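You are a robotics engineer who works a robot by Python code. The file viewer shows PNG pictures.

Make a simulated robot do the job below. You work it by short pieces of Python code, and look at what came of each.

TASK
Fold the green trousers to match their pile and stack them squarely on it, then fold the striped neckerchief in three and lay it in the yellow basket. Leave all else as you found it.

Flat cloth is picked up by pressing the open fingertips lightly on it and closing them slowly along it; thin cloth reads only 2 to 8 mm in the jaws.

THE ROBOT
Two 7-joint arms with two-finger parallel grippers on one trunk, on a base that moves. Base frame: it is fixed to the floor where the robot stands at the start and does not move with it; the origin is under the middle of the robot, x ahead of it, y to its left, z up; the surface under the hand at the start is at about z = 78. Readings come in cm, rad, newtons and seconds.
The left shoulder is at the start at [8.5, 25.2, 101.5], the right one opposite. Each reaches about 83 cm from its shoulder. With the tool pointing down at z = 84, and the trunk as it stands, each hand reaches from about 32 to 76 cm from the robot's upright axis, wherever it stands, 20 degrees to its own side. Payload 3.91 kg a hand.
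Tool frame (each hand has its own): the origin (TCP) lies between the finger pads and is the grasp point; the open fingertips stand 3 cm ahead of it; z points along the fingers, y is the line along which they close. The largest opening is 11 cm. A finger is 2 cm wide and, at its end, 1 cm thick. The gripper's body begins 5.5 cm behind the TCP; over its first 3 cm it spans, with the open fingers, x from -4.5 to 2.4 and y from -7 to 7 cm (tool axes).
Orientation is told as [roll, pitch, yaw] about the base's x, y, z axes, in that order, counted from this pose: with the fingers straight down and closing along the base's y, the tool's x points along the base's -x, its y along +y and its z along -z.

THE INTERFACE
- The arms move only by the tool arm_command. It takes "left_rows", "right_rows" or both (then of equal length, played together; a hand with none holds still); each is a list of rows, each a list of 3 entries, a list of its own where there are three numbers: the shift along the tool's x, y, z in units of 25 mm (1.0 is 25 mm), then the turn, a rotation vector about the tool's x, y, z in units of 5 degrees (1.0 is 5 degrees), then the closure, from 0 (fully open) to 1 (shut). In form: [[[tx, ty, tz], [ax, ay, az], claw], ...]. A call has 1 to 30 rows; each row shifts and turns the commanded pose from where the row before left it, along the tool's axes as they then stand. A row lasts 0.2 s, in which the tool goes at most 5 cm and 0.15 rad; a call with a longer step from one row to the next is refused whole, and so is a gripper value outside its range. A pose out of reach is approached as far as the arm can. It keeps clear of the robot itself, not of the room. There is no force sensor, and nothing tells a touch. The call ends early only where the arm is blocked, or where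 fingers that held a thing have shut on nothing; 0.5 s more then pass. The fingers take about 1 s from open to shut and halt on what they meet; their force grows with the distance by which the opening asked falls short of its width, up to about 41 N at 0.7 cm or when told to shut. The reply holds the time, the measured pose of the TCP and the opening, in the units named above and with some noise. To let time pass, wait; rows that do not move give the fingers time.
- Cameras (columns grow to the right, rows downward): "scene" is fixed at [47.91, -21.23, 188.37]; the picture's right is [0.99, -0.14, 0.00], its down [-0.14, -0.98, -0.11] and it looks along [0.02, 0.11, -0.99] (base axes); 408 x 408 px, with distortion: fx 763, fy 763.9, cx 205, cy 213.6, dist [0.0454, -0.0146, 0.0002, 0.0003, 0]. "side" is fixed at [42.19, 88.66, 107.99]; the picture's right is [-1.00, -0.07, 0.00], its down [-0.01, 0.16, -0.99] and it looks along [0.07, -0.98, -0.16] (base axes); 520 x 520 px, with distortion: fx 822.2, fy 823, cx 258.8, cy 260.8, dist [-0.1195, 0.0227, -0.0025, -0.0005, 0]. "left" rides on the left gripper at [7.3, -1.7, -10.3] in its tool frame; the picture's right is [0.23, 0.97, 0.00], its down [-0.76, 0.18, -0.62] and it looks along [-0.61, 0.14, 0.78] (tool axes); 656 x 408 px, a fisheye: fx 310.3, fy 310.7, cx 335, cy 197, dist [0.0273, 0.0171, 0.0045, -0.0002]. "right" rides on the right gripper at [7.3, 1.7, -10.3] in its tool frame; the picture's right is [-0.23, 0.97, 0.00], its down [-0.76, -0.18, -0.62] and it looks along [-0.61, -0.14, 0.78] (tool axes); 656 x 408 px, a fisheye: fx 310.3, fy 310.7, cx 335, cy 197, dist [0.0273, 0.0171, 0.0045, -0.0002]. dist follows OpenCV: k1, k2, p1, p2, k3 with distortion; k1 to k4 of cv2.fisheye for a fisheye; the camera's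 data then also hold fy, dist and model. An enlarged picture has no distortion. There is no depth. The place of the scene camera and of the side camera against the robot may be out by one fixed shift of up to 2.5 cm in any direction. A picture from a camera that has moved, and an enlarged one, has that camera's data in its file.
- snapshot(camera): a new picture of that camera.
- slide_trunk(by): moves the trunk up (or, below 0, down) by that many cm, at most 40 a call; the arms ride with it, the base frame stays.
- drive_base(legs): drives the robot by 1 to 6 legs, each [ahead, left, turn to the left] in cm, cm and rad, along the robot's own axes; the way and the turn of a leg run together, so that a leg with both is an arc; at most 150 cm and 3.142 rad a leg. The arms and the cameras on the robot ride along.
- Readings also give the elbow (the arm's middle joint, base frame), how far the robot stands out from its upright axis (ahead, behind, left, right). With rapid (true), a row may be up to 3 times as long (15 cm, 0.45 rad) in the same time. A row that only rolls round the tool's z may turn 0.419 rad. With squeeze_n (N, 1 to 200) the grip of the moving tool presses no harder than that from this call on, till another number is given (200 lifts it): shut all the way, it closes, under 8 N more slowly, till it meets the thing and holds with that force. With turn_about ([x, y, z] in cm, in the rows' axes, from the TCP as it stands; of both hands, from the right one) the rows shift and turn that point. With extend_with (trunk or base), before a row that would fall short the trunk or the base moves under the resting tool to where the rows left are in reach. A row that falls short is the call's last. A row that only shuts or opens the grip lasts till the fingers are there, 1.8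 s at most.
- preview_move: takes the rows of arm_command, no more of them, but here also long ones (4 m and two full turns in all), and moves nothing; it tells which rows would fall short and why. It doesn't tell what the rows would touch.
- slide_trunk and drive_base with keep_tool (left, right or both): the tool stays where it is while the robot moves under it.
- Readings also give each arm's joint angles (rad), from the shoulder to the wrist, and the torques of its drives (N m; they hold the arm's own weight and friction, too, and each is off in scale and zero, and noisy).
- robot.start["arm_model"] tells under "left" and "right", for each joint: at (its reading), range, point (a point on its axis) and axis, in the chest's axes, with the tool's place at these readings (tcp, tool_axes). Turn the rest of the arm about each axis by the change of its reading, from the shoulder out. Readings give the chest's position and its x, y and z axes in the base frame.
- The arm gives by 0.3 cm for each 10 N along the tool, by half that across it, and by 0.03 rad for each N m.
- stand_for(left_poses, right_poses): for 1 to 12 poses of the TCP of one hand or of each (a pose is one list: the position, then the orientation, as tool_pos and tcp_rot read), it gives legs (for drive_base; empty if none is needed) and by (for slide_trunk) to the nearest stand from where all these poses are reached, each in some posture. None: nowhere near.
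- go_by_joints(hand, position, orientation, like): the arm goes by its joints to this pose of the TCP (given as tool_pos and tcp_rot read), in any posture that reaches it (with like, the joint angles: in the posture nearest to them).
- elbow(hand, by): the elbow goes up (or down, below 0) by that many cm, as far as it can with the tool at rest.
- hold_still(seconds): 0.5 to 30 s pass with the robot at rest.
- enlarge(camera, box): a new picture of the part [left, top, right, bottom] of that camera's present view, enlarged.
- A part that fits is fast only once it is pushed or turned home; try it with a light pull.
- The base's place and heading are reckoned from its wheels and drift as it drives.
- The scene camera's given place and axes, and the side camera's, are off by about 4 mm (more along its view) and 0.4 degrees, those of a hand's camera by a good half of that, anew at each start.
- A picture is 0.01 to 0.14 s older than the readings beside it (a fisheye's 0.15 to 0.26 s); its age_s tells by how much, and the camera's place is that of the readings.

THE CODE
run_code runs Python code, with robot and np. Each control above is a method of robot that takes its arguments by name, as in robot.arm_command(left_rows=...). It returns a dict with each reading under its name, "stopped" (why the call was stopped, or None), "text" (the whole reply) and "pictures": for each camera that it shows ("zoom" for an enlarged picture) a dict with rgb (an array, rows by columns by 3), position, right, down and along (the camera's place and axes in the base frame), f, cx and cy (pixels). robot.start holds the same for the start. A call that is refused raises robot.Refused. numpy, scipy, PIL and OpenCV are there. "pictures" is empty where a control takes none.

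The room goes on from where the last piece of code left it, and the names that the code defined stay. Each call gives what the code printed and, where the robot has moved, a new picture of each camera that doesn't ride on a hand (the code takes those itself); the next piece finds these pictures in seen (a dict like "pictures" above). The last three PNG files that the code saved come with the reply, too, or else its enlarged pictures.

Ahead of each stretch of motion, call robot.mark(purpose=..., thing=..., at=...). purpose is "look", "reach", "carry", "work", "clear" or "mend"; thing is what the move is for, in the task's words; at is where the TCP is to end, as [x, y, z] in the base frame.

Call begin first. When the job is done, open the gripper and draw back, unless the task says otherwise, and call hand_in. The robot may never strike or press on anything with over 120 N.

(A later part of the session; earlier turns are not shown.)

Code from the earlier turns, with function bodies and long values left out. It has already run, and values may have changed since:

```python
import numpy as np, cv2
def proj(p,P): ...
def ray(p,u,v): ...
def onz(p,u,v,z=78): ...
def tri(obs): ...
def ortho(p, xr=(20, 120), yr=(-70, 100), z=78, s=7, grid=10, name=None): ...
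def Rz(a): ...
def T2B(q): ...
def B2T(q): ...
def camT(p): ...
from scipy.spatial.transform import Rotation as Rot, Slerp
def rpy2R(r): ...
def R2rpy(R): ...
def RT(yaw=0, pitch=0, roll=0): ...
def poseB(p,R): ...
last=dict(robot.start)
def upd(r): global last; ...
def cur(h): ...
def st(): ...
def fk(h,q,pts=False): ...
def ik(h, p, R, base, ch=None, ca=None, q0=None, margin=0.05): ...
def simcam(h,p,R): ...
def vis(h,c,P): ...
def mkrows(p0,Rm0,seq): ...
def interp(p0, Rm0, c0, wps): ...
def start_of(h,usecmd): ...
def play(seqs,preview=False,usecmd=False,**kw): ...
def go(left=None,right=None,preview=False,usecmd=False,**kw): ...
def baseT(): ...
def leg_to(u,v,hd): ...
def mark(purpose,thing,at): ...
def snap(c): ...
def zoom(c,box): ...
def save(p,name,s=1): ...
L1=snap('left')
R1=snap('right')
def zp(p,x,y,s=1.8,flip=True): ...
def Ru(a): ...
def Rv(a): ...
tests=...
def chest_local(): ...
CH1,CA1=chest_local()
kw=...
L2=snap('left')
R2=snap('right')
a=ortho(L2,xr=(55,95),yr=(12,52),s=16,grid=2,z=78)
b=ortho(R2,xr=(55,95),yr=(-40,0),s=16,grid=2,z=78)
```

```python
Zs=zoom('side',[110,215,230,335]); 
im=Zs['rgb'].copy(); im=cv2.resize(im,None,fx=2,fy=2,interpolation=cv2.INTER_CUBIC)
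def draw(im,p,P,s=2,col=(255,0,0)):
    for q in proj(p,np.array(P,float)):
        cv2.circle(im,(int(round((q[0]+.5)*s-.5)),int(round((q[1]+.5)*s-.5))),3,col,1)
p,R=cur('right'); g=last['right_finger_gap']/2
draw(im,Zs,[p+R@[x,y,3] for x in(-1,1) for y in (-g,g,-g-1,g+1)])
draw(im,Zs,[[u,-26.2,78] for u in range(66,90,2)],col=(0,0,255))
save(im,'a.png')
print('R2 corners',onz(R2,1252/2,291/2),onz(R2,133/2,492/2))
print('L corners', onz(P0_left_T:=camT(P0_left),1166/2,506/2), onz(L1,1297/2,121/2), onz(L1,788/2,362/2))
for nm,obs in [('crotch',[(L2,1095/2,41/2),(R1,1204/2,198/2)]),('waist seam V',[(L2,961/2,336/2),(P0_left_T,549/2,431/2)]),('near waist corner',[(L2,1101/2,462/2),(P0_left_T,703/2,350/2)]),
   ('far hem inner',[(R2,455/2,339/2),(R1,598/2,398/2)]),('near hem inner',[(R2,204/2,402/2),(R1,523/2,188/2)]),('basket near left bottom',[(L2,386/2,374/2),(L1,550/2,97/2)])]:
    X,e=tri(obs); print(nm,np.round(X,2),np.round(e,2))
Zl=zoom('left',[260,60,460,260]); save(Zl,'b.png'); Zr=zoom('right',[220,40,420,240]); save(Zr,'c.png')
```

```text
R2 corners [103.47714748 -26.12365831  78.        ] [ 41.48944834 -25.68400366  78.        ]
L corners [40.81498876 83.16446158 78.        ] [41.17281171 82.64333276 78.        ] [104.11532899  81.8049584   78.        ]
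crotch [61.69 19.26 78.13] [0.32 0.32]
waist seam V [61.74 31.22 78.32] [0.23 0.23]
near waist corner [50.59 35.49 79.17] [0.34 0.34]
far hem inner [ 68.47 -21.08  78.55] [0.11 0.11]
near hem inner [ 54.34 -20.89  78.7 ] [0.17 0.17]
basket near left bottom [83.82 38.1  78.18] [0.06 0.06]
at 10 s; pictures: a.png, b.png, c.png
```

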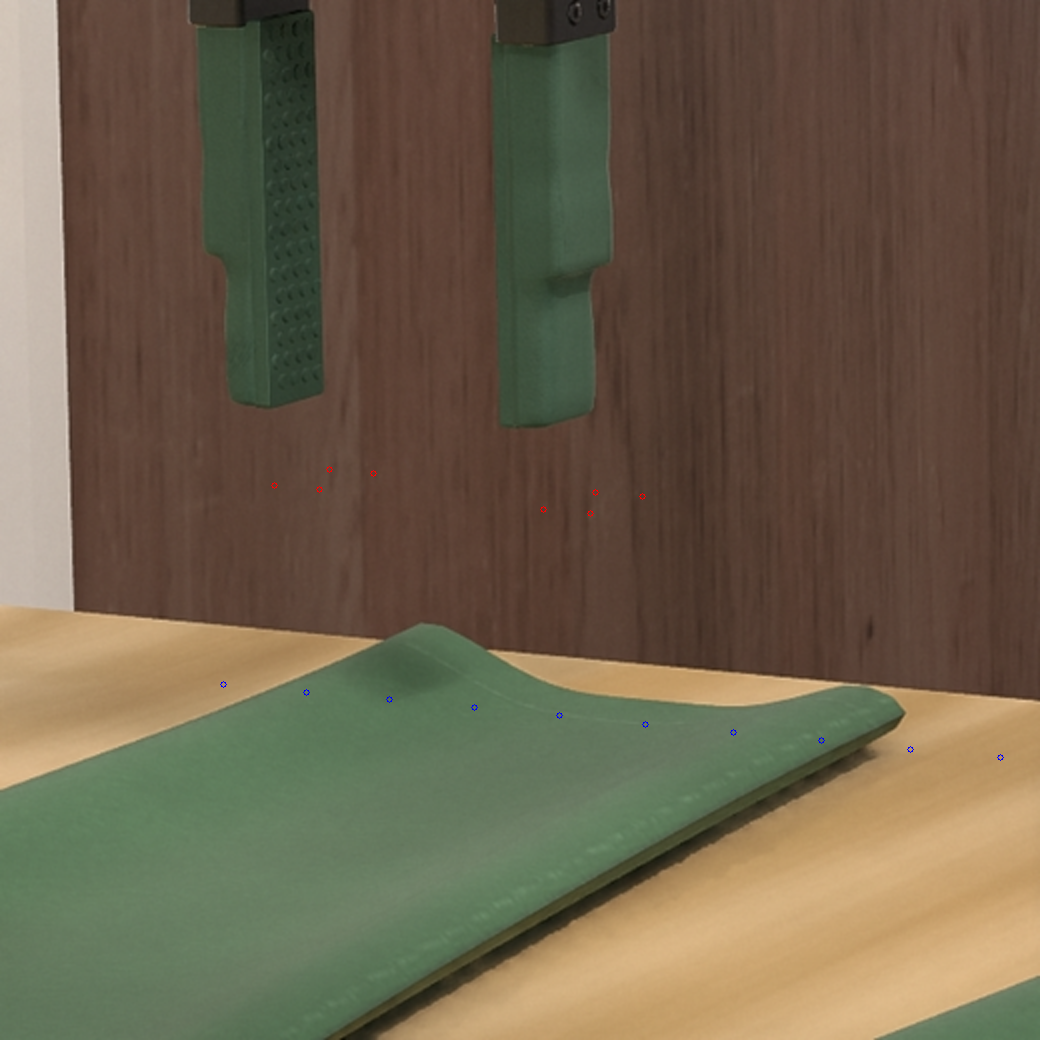

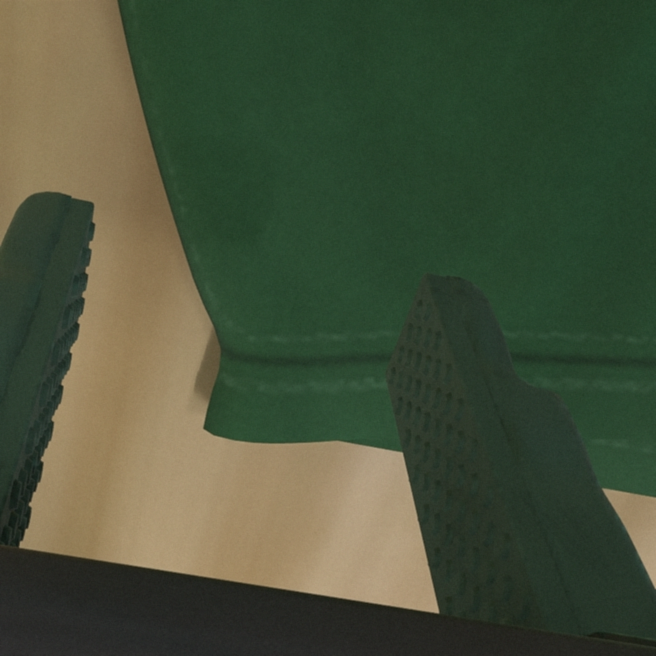

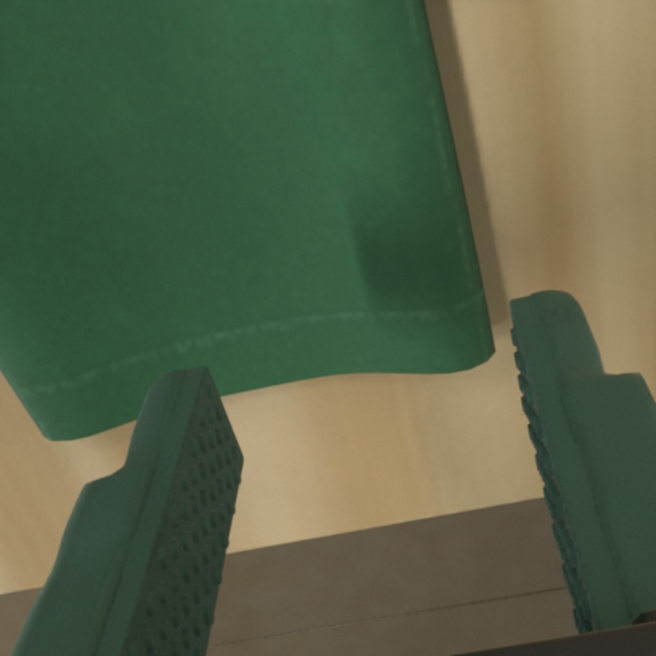

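```python
def tq(): print('tqL',last['left_joint torques'],'\ntqR',last['right_joint torques'])
mark('reach','green trousers',[77.6,-18,80.6])
go(left=[([74.05,29.5,82.2],RT(90),0.55,3),([74.05,29.5,80.6],RT(90),0.55,3)],right=[([77.6,-18,82.2],RT(-90),0.55,3),([77.6,-18,80.6],RT(-90),0.55,3)]); st(); tq()
Zl=zoom('left',[235,60,435,260]); Zr=zoom('right',[235,60,435,260]); save(np.hstack([Zl['rgb'],Zr['rgb']]),'a.png')
Zs=zoom('side',[110,215,230,335]); save(Zs,'b.png',1.5)
```

```text
left [74.12 29.52 81.32] rpy [ 0.3  0.4 90.4] gap 4.99 q [1.84, 0.393, -1.759, 1.052, -1.576, 1.272, -0.892] elbow [ 50.  46. 109.]
right [ 77.55 -18.09  80.98] rpy [  0.1   0.  -90. ] gap 4.9 q [1.864, 0.421, -1.868, 0.794, -1.412, 1.223, -1.204] elbow [ 49. -26. 110.]
base [11.95 10.28] 0.22 t 11.2 stopped None trunk [-41.5, 9.9] out [71.0, 28.0, 42.0, 43.0]
tqL [14.31, -0.44, 2.73, 1.55, -0.25, -0.36, 0.12] 
tqR [22.42, -0.36, 4.08, -2.66, 0.15, 0.08, 0.08]
at 11 s; pictures: scene, side, a.png, b.png
```

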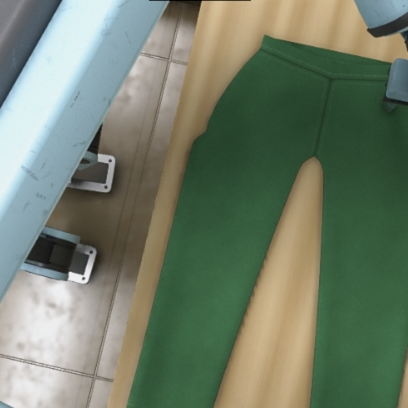

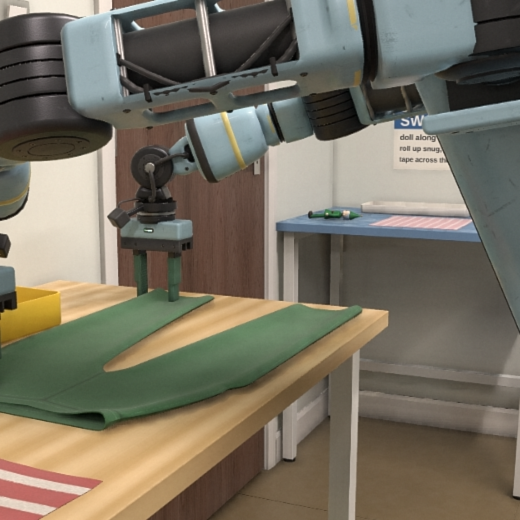

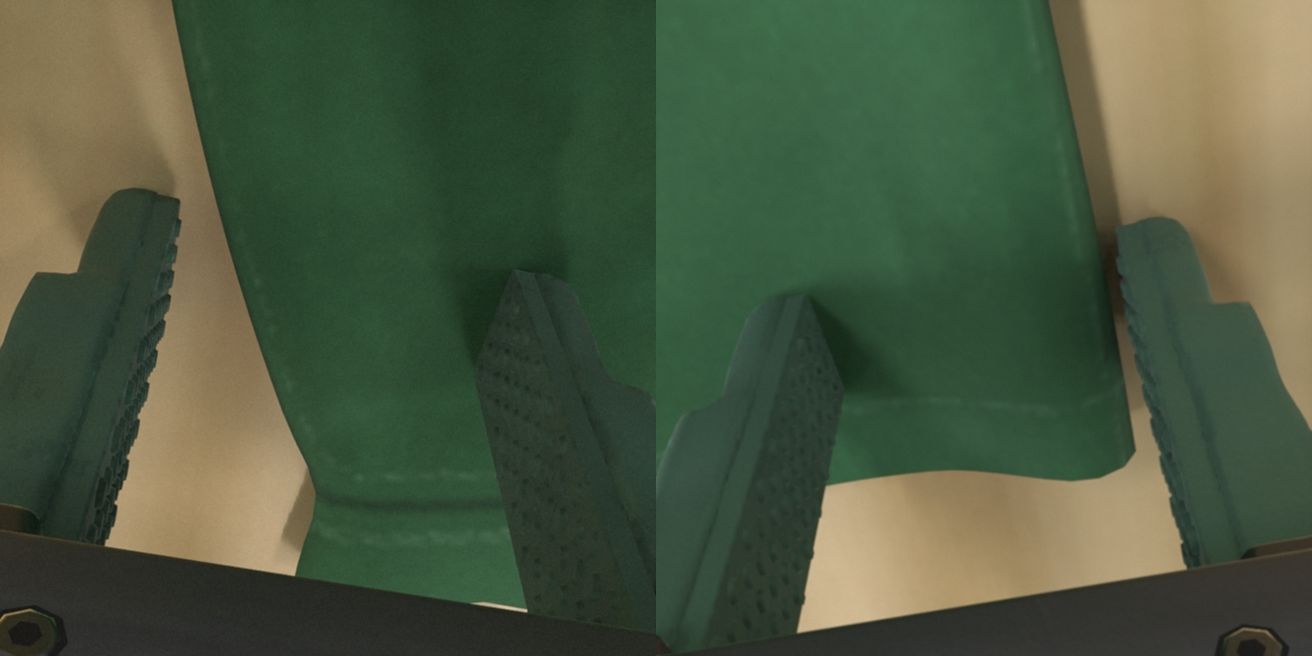

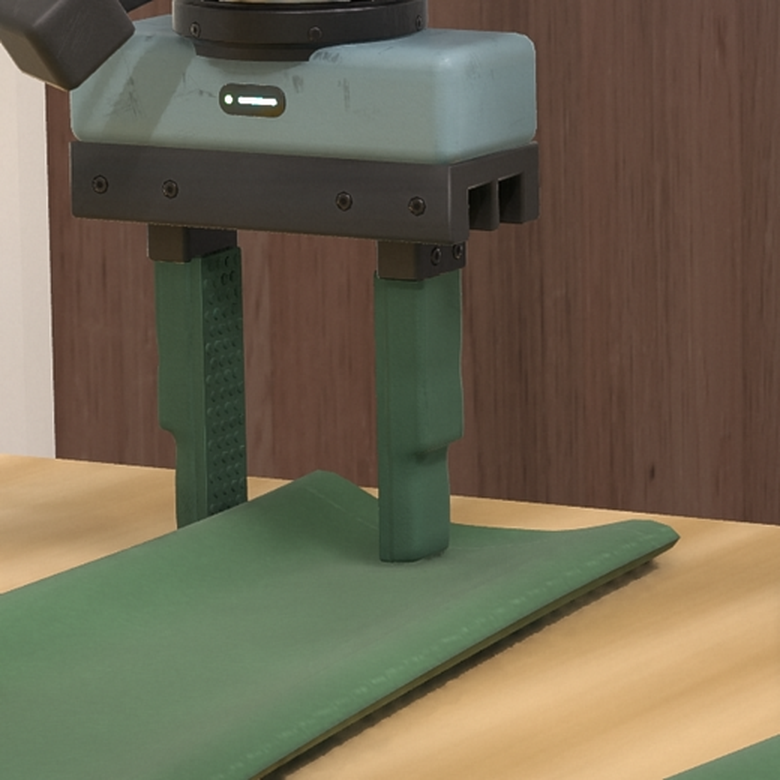

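```python
mark('reach','green trousers',[76,-18,80.8])
go(left=[([73.85,29.5,81.0],RT(90),0.61,1),([72.5,29.5,81.0],RT(90),1,7)],right=[([77.4,-18,80.75],RT(-90),0.61,1),([76.0,-18,80.75],RT(-90),1,7)],usecmd=True); st(); tq()
Zl=zoom('left',[235,60,435,260]); Zr=zoom('right',[235,60,435,260]); save(np.hstack([Zl['rgb'],Zr['rgb']]),'a.png')
Zs=zoom('side',[110,215,230,335]); save(Zs,'b.png',1.5)
```

```text
left [72.64 29.48 81.37] rpy [-0.3  0.3 90.2] gap 0.5 q [1.847, 0.442, -1.77, 1.169, -1.604, 1.258, -0.822] elbow [ 49.  47. 110.]
right [ 76.07 -17.94  81.  ] rpy [  0.3  -0.2 -89.8] gap 0.37 q [1.902, 0.48, -1.927, 0.941, -1.41, 1.185, -1.124] elbow [ 49. -28. 111.]
base [11.95 10.28] 0.22 t 13.1 stopped None trunk [-41.5, 9.9] out [69.0, 28.0, 44.0, 46.0]
tqL [17.52, 1.09, 4.09, 1.91, -0.18, 0.27, 0.17] 
tqR [22.81, 0.28, 4.26, -2.76, -0.05, 0.23, 0.11]
at 13 s; pictures: scene, side, a.png, b.png
```

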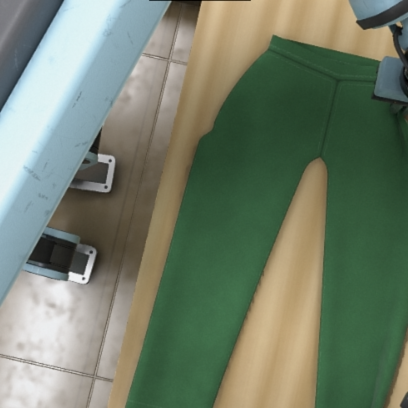

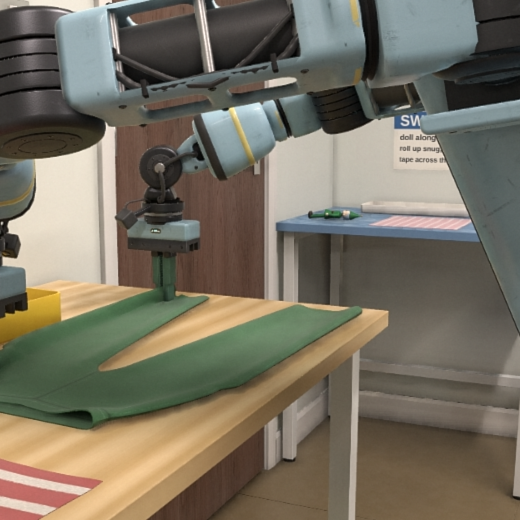

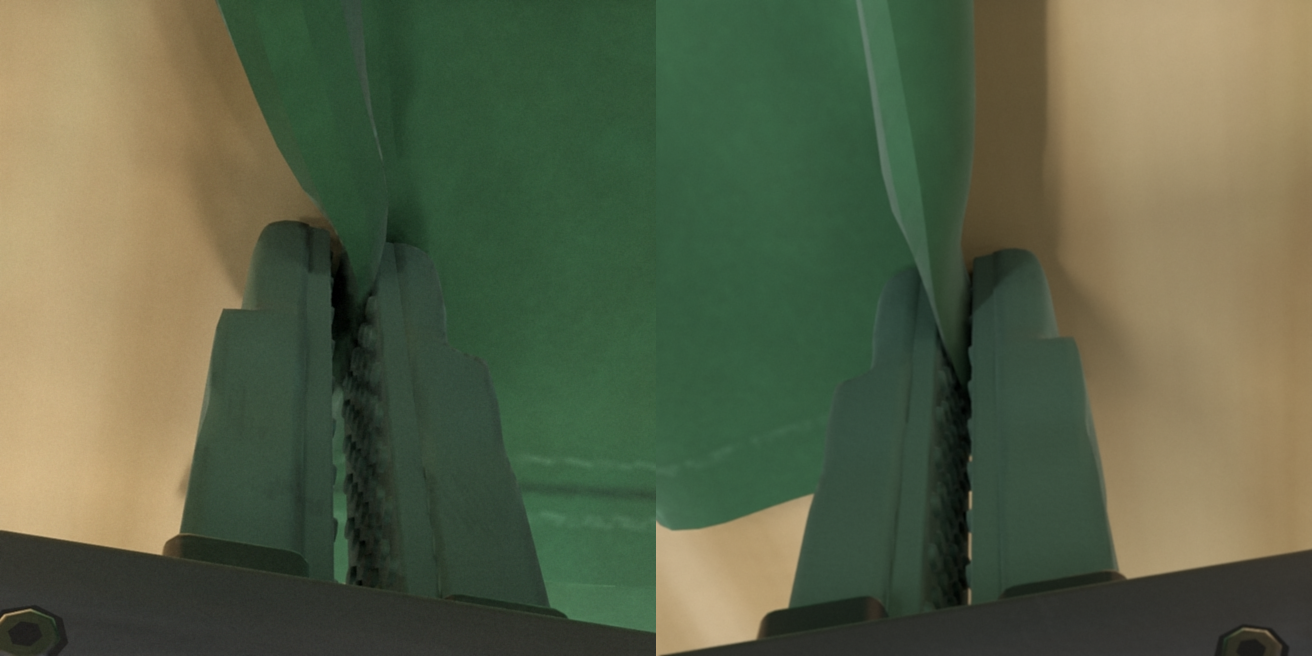

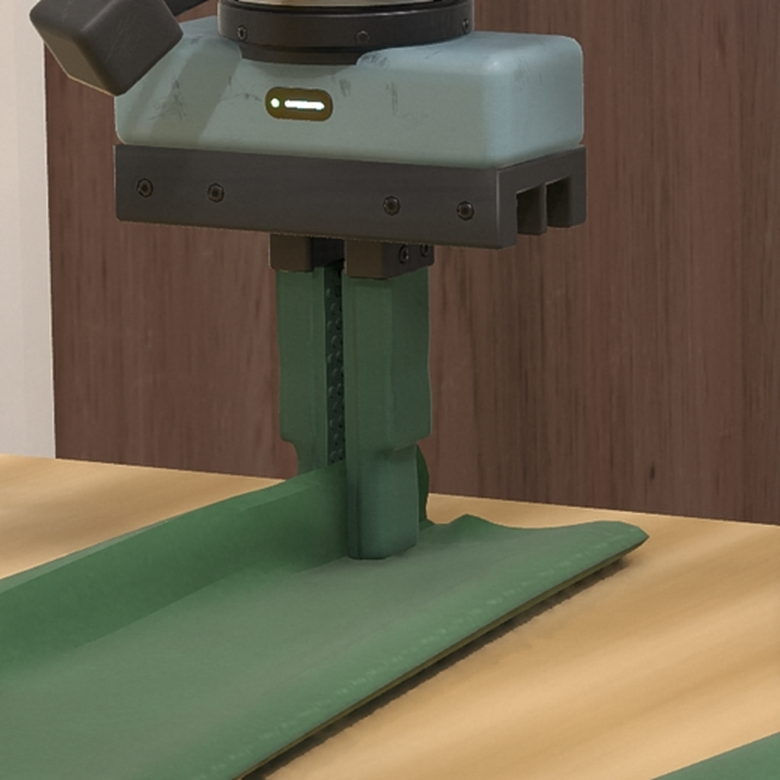

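```python
SCS=np.array([-1.6,-0.7,-2.0])
def scene():
    p=snap('scene'); p['position']=p['position']+SCS; return p
def tipw(tip,R,c,n): return (np.array(tip,float)-R@[0,0,3.],R,c,n)
RL=lambda a: Rv(a)@RT(90); RR=lambda a: Rv(a)@RT(-90)
wl=[tipw([71.2,29.5,83],RL(0),1,3),tipw([67.6,29.5,86.4],RL(0),1,3),tipw([62.8,29.5,87.6],RL(-4),1,3),tipw([58,29.5,86.2],RL(-10),1,3),tipw([54.6,29.5,83.5],RL(-16),1,3)]
wr=[tipw([74,-18,84.5],RR(0),1,3),tipw([68.7,-18,89.5],RR(0),1,3),tipw([62,-18,90.5],RR(-3),1,3),tipw([55.5,-18,87],RR(-7),1,3),tipw([50,-18,84.2],RR(-11),1,3)]
mark('work','green trousers',wr[-1][0])
go(left=wl,right=wr,preview=True)
go(left=wl,right=wr,usecmd=True); st()
Sc=scene(); save(ortho(Sc,xr=(36,84),yr=(-26,44),s=14,grid=2,z=79),'a.png')
save(zoom('side',[0,200,400,460]),'b.png',2)
save(np.vstack([snap('left')['rgb'],snap('right')['rgb']]),'c.png',1.4)
```

```text
left rows 15 max step 1.85 max turn 2.0
right rows 15 max step 2.7 max turn 1.3
every row is in reach
left [53.87 29.47 86.42] rpy [-16.1   0.2  90.1] gap 0.31 q [1.965, 0.841, -1.899, 2.264, -2.122, 1.29, -0.033] elbow [ 42.  59. 113.]
right [ 49.41 -18.05  87.23] rpy [ 10.8  -0.1 -90. ] gap 0.34 q [2.147, 1.178, -2.091, 2.388, -2.021, 1.211, -0.271] elbow [ 34. -45. 116.]
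base [11.95 10.28] 0.22 t 16.6 stopped None trunk [-41.5, 9.9] out [46.0, 28.0, 55.0, 62.0]
at 17 s; pictures: scene, side, a.png, b.png, c.png
```

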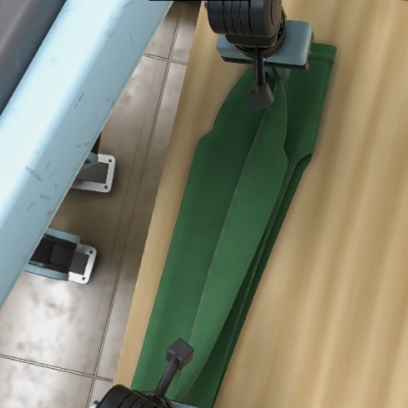

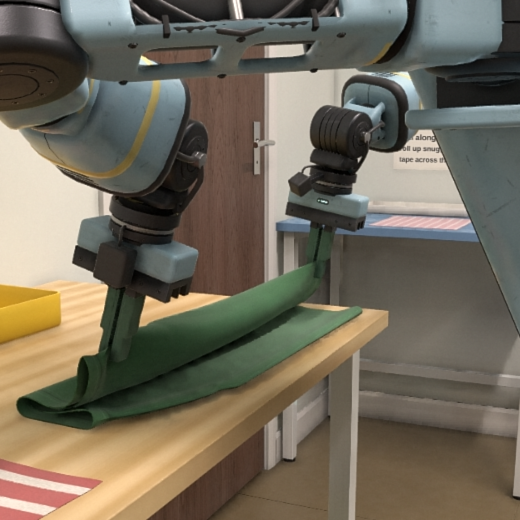

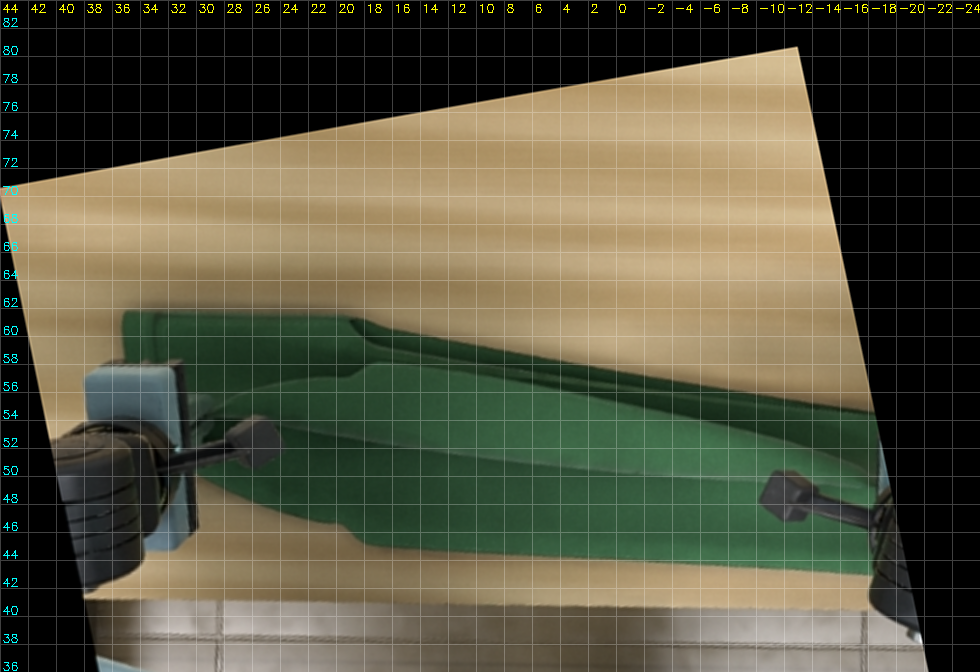

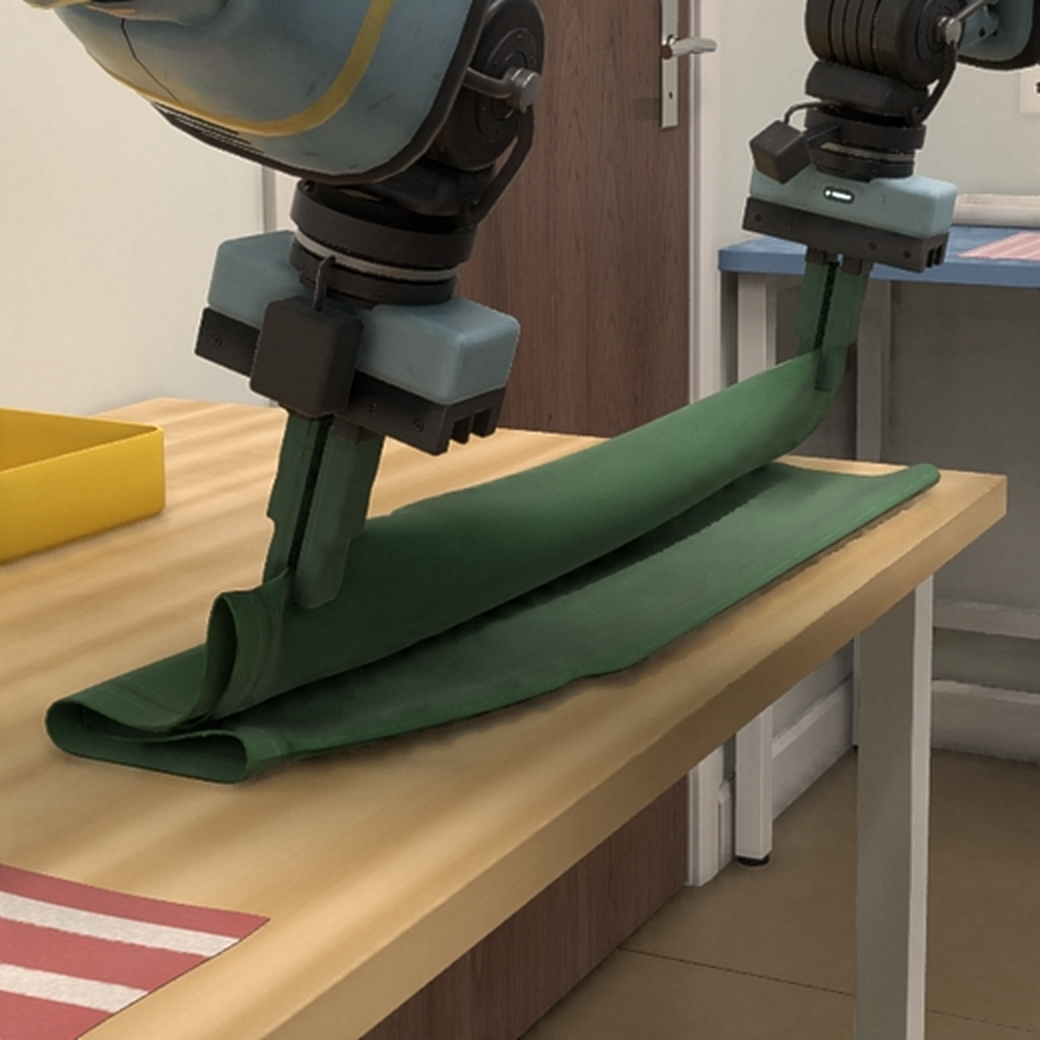

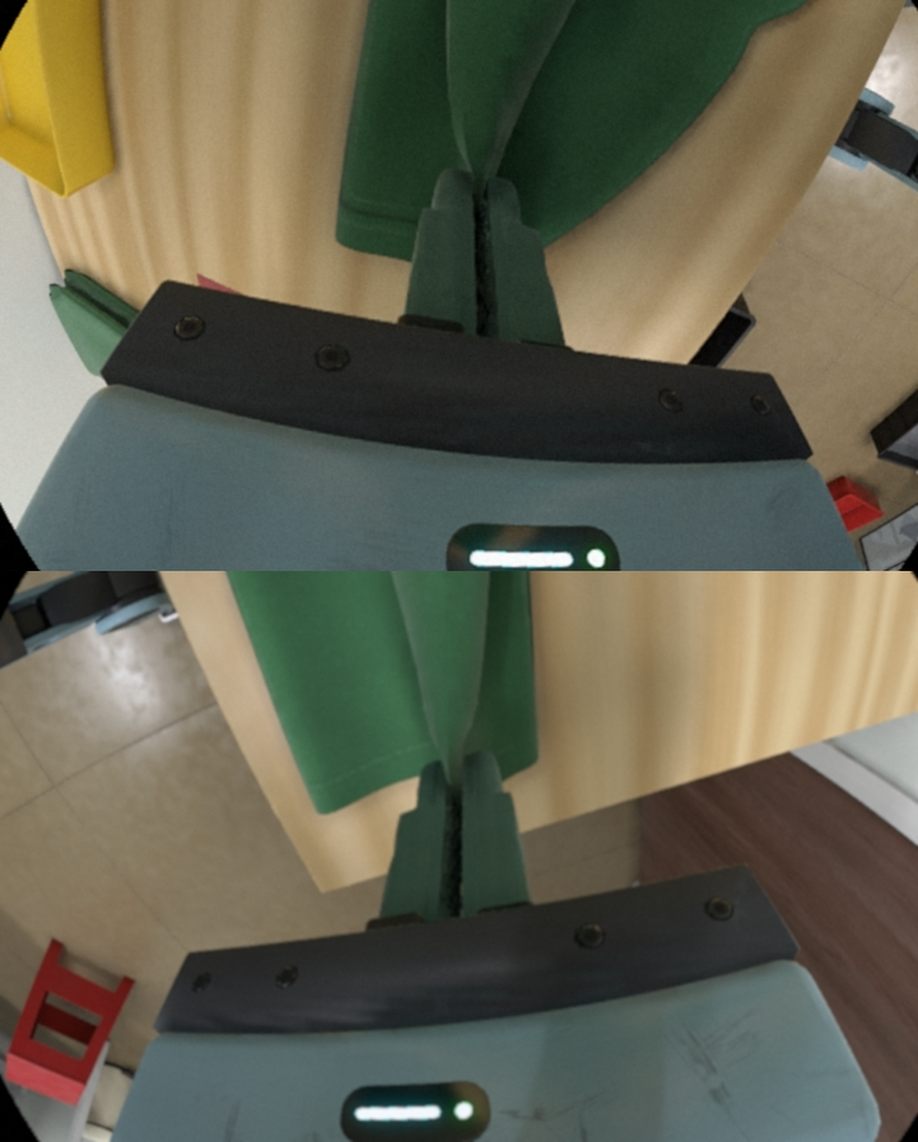

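```python
wl=[tipw([52.6,29.5,83.2],RL(-38),1,4),tipw([51.2,29.5,81.8],RL(-58),1,4)]
wr=[tipw([47.8,-18,82.6],RR(-13),1,4),tipw([46.0,-18,80.6],RR(-13),1,4)]
mark('work','green trousers',wr[-1][0])
go(left=wl,right=wr,preview=True)
print(ik('left',wl[-1][0],wl[-1][1],baseT(),CH1,CA1,last['left_joint angles'],0.02),ik('right',wr[-1][0],wr[-1][1],baseT(),CH1,CA1,last['right_joint angles'],0.02))
for a in (-25,-40,-55,-65):
    w=tipw([45.5,-18,81],RR(a),1,4); print(a,ik('right',w[0],w[1],baseT(),CH1,CA1,last['right_joint angles'],0.02))
```

```text
left rows 8 max step 0.88 max turn 5.5
right rows 8 max step 0.74 max turn 0.6
left hand would fall short: row 6, 7, 8 (row 6: joint 3, 4, 5 at its end (1 is at the shoulder); short by 0.9 cm and 0.087 rad; another posture of the arm reaches the last pose; with extend_with the robot looks for a place from which the rows are in reach)
(np.float64(3.66), array([ 2.05,  0.27, -2.55,  2.46, -2.84,  1.83,  1.01]), array([ 51.,  43., 114.])) (np.float64(0.0), array([ 2.02,  1.22, -2.16,  2.48, -2.29,  1.18, -0.13]), array([ 32., -45., 114.]))
-25 (np.float64(2.76), array([ 1.36,  1.3 , -1.55,  2.49, -2.54,  1.23, -0.22]), array([ 28., -46., 108.]))
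-40 (np.float64(4.16), array([-0.04, -0.18,  0.31,  2.49, -2.84,  1.33, -1.93]), array([  6., -10.,  85.]))
-55 (np.float64(2.16), array([-0.34, -0.05,  0.18,  2.49, -2.84,  0.72, -1.81]), array([ -3., -14.,  89.]))
-65 (np.float64(0.0), array([-0.42, -0.03,  0.15,  2.49, -2.84,  0.51, -1.8 ]), array([ -5., -14.,  91.]))
at 17 s; pictures: scene, side
```

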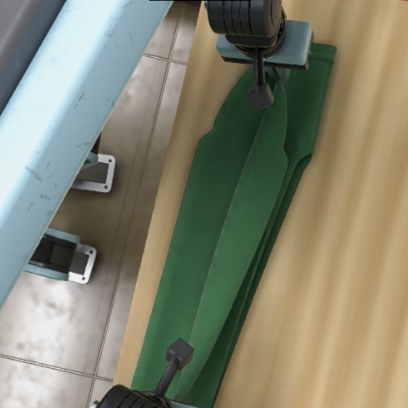

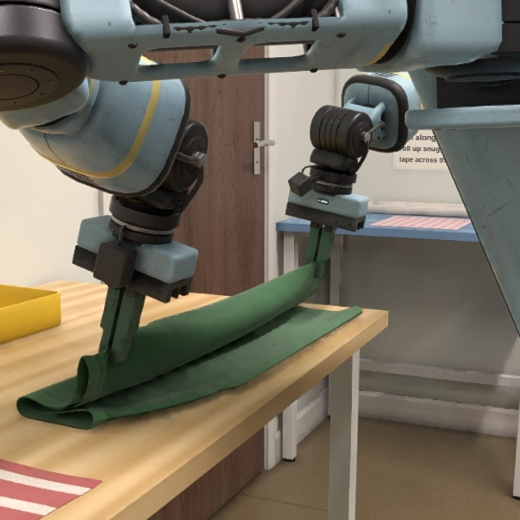

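```python
for base in [(7,10.3,0),(4,10.3,0),(1,10.3,0),(-2,10.3,0),(3,16,0)]:
    print(base)
    for h,tip,RF in [('left',[51.2,29.5,81.8],RL),('right',[45.5,-18,80.8],RR)]:
        q=last[h+'_joint angles']; out=[]
        for a in (-20,-30,-40,-50,-60):
            w=tipw(tip,RF(a),1,4); e=ik(h,w[0],w[1],base,CH1,CA1,q,0.02); q=e[1]; out.append(float(e[0]))
        print('  ',h,out,q,e[2])
```

```text
(7, 10.3, 0)
   left [0.0, 0.0, 0.0, 1.85, 3.8] [ 2.12  0.31 -2.55  2.35 -2.84  1.68  0.95] [ 46.  44. 116.]
   right [0.0, 0.0, 1.48, 0.78, 0.0] [-0.1  -0.38  0.33  2.46 -2.72  0.92 -2.21] [-0. -3. 87.]
(4, 10.3, 0)
   left [0.0, 0.0, 0.0, 1.52, 3.62] [ 2.16  0.33 -2.55  2.28 -2.84  1.56  0.91] [ 42.  45. 117.]
   right [0.0, 0.0, 0.87, 1.28, 0.0] [ 0.01 -0.38  0.33  2.41 -2.78  0.96 -2.19] [-0. -3. 86.]
(1, 10.3, 0)
   left [0.0, 0.0, 0.0, 1.17, 3.41] [ 2.18  0.35 -2.55  2.2  -2.84  1.45  0.87] [ 39.  45. 118.]
   right [0.0, 0.0, 0.26, 1.83, 0.0] [ 0.12 -0.37  0.33  2.34 -2.84  0.99 -2.16] [-0. -4. 85.]
(-2, 10.3, 0)
   left [0.0, 0.0, 0.0, 0.8, 3.15] [ 2.2   0.36 -2.55  2.12 -2.84  1.35  0.83] [ 36.  46. 119.]
   right [0.0, 0.0, 0.0, 2.12, 0.35] [ 0.22 -0.38  0.36  2.27 -2.84  1.01 -2.2 ] [ 0. -3. 84.]
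(3, 16, 0)
   left [0.0, 0.0, 0.0, 0.0, 1.47] [ 2.14  0.17 -2.55  2.2  -2.84  1.57  0.99] [ 43.  45. 117.]
   right [0.0, 0.0, 0.01, 0.0, 0.0] [-0.07  0.24  0.21  2.35 -2.84  0.81 -1.54] [ -4. -18.  86.]
at 17 s; pictures: none, as the robot has not moved
```

```python
wl=[tipw([52.6,29.5,82.8],RL(-32),1,4),tipw([51.2,29.5,81.2],RL(-41),1,4)]
wr=[tipw([47.8,-18,82.6],RR(-13),1,4),tipw([46.0,-18,80.4],RR(-13),1,4)]
mark('work','green trousers',wr[-1][0])
go(left=wl,right=wr,preview=True)
go(left=wl,right=wr,usecmd=True); st()
def views(xr=(36,76),yr=(-26,44),side=[0,200,400,460]):
    global Sc,Lc,Rc
    Sc=scene(); save(ortho(Sc,xr=xr,yr=yr,s=14,grid=2,z=79),'a.png')
    save(zoom('side',side),'b.png',2)
    Lc=snap('left');Rc=snap('right')
    save(np.vstack([Lc['rgb'],Rc['rgb']]),'c.png',1.4)
views()
```

```text
left rows 8 max step 0.85 max turn 4.0
right rows 8 max step 0.73 max turn 0.6
left hand would fall short: row 8 (row 8: joint 3, 4, 5 at its end (1 is at the shoulder); short by 0.4 cm and 0.017 rad; another posture of the arm reaches the last pose; with extend_with the robot looks for a place from which the rows are in reach)
left [49.51 29.43 83.9 ] rpy [-39.5   0.2  90.1] gap 0.31 q [2.1, 0.627, -2.45, 2.491, -2.864, 1.417, 0.665] elbow [ 46.  54. 116.]
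right [ 45.37 -18.07  83.38] rpy [ 12.7   0.  -90. ] gap 0.34 q [1.974, 1.223, -2.117, 2.473, -2.285, 1.194, -0.152] elbow [ 32. -45. 113.]
base [11.94 10.28] 0.22 t 19.1 stopped None trunk [-41.5, 9.9] out [42.0, 28.0, 51.0, 63.0]
at 19 s; pictures: scene, side, a.png, b.png, c.png
```

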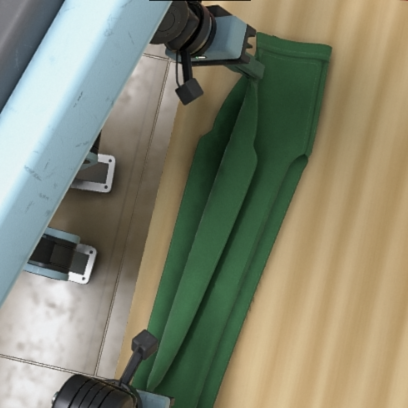

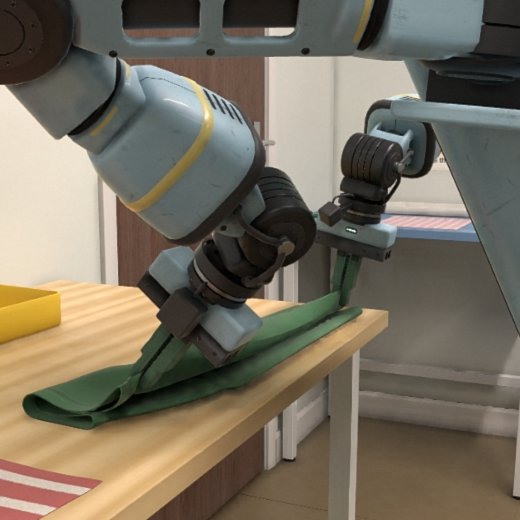

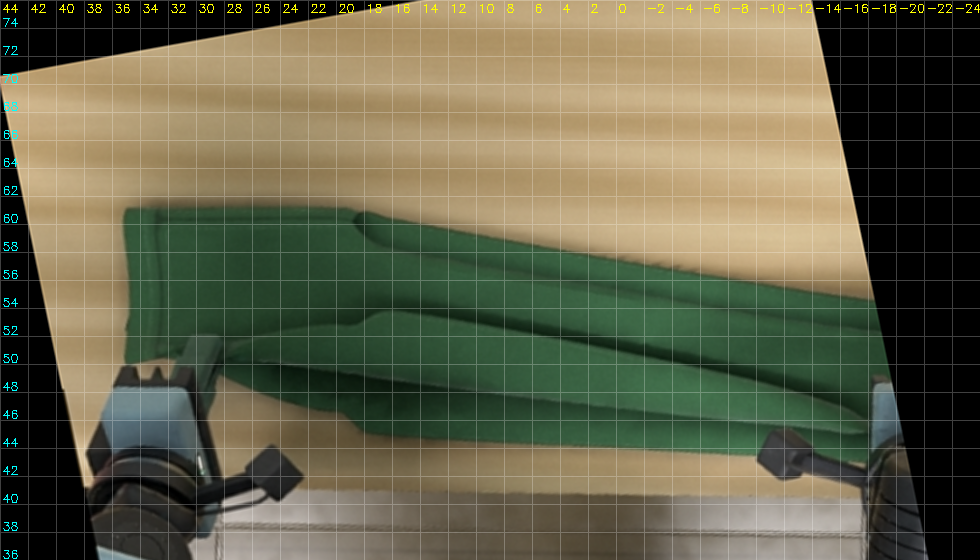

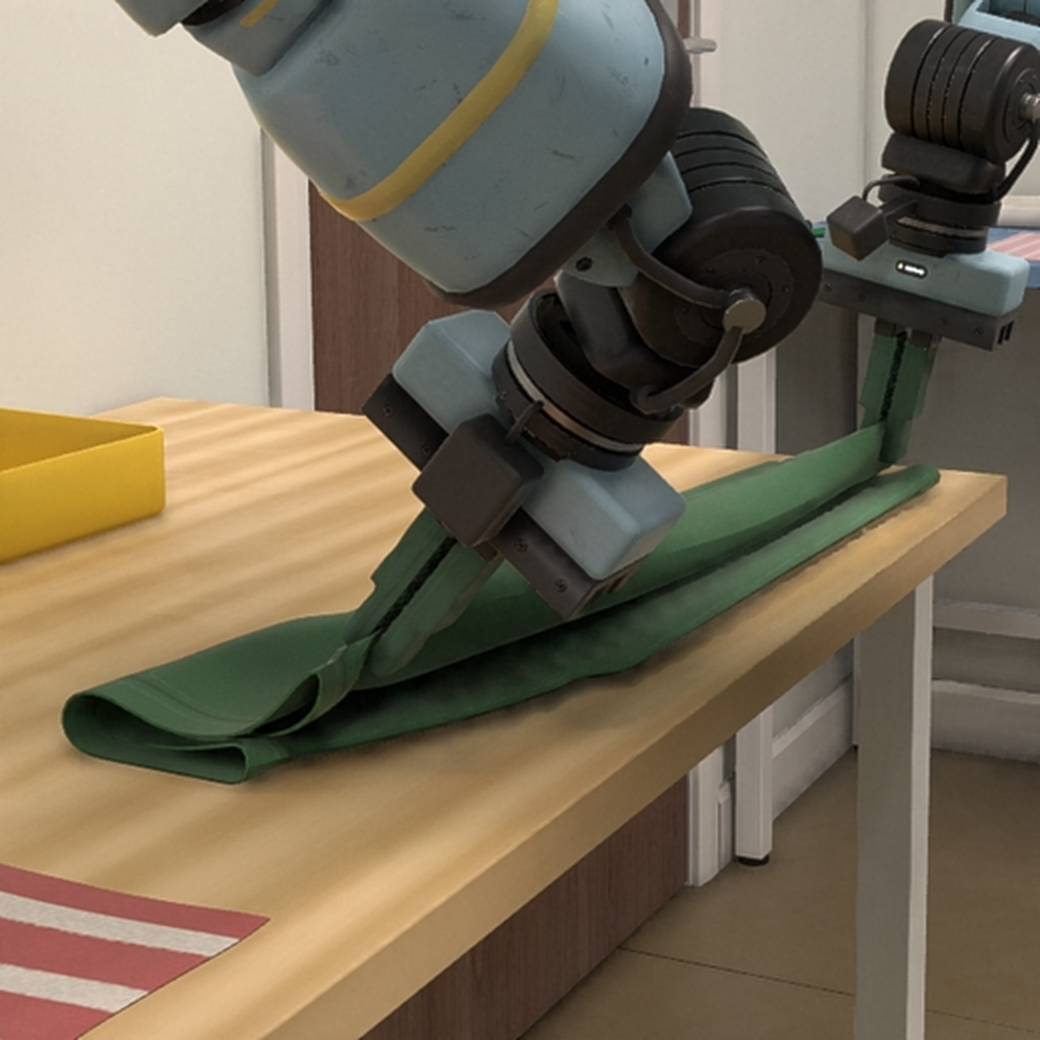

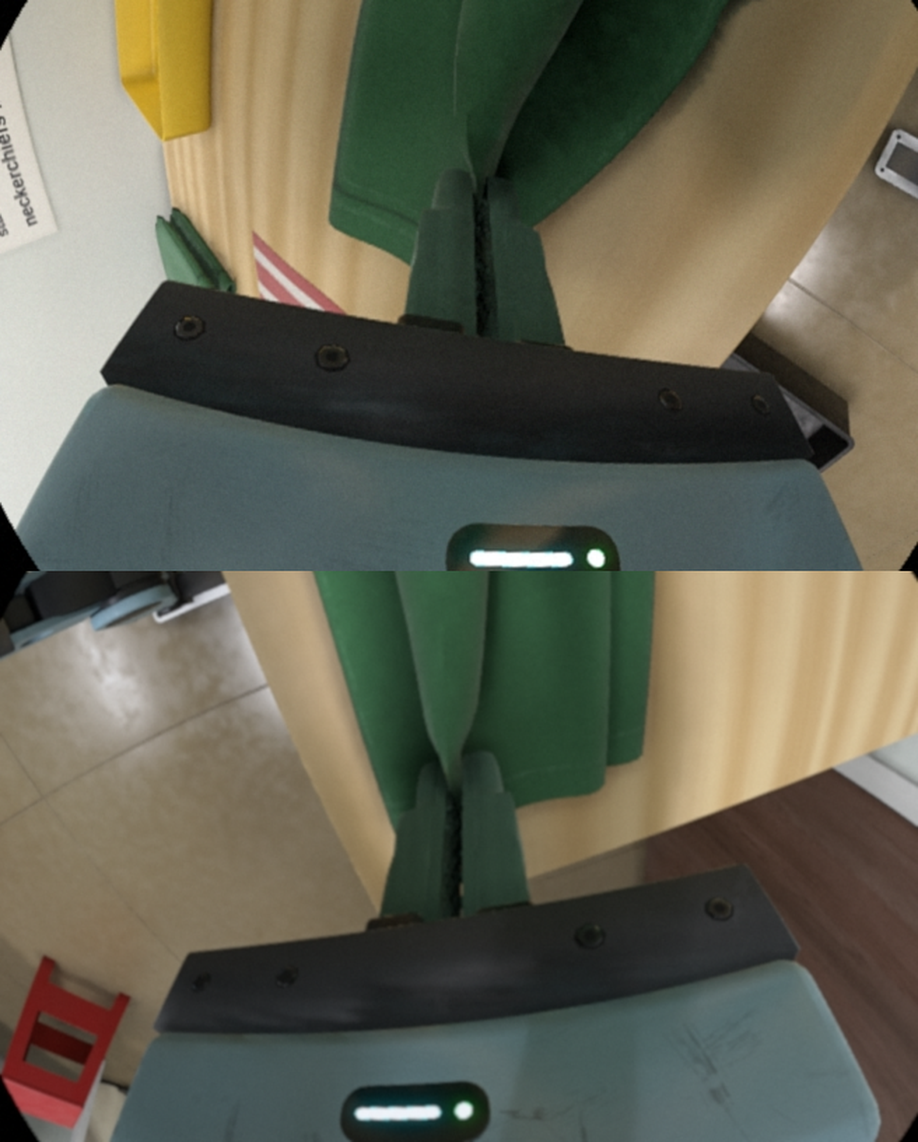

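```python
wl=[tipw([55.5,29.3,85.2],RL(-40),1,3),tipw([60.8,29.1,87.3],RL(-42),1,3),tipw([57.4,29.1,83.8],RL(-43),1,4),tipw([53.9,29.3,81.0],RL(-41),1,4)]
wr=[tipw([50.5,-17.8,85.2],RR(-20),1,3),tipw([56.8,-17.6,88],RR(-36),1,3),tipw([52.4,-17.6,83.8],RR(-31),1,4),tipw([48.5,-17.8,80.6],RR(-21),1,4)]
go(left=wl,right=wr,preview=True)
```

```text
left rows 14 max step 2.31 max turn 0.7
right rows 14 max step 2.51 max turn 5.3
every row is in reach
at 19 s; pictures: scene, side
```

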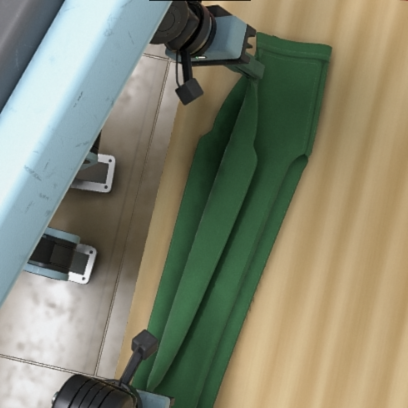

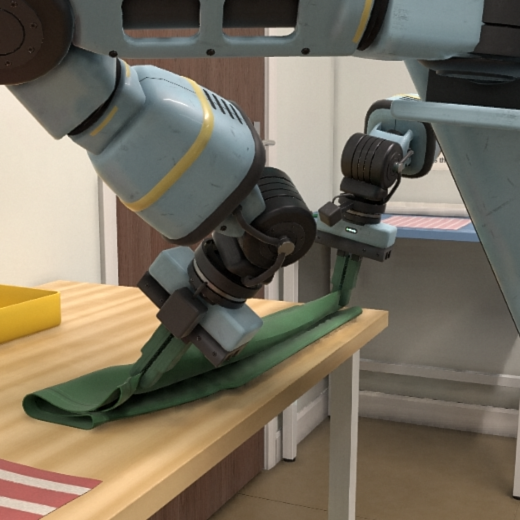

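```python
mark('mend','green trousers',wr[-1][0])
go(left=wl,right=wr); st(); print(np.round(wl[-1][0],2),np.round(wr[-1][0],2))
views()
```

```text
left [51.9  29.44 83.25] rpy [-40.8  -0.2  90.2] gap 0.31 q [2.173, 0.545, -2.529, 2.419, -2.859, 1.342, 0.745] elbow [ 48.  51. 118.]
right [ 47.34 -17.8   83.34] rpy [ 21.2  -0.2 -89.9] gap 0.34 q [1.939, 1.215, -2.121, 2.482, -2.491, 1.183, -0.061] elbow [ 32. -45. 113.]
base [11.96 10.27] 0.22 t 22.7 stopped None trunk [-41.5, 9.9] out [43.0, 28.0, 48.0, 62.0]
[51.93 29.3  83.26] [ 47.42 -17.8   83.4 ]
at 23 s; pictures: scene, side, a.png, b.png, c.png
```

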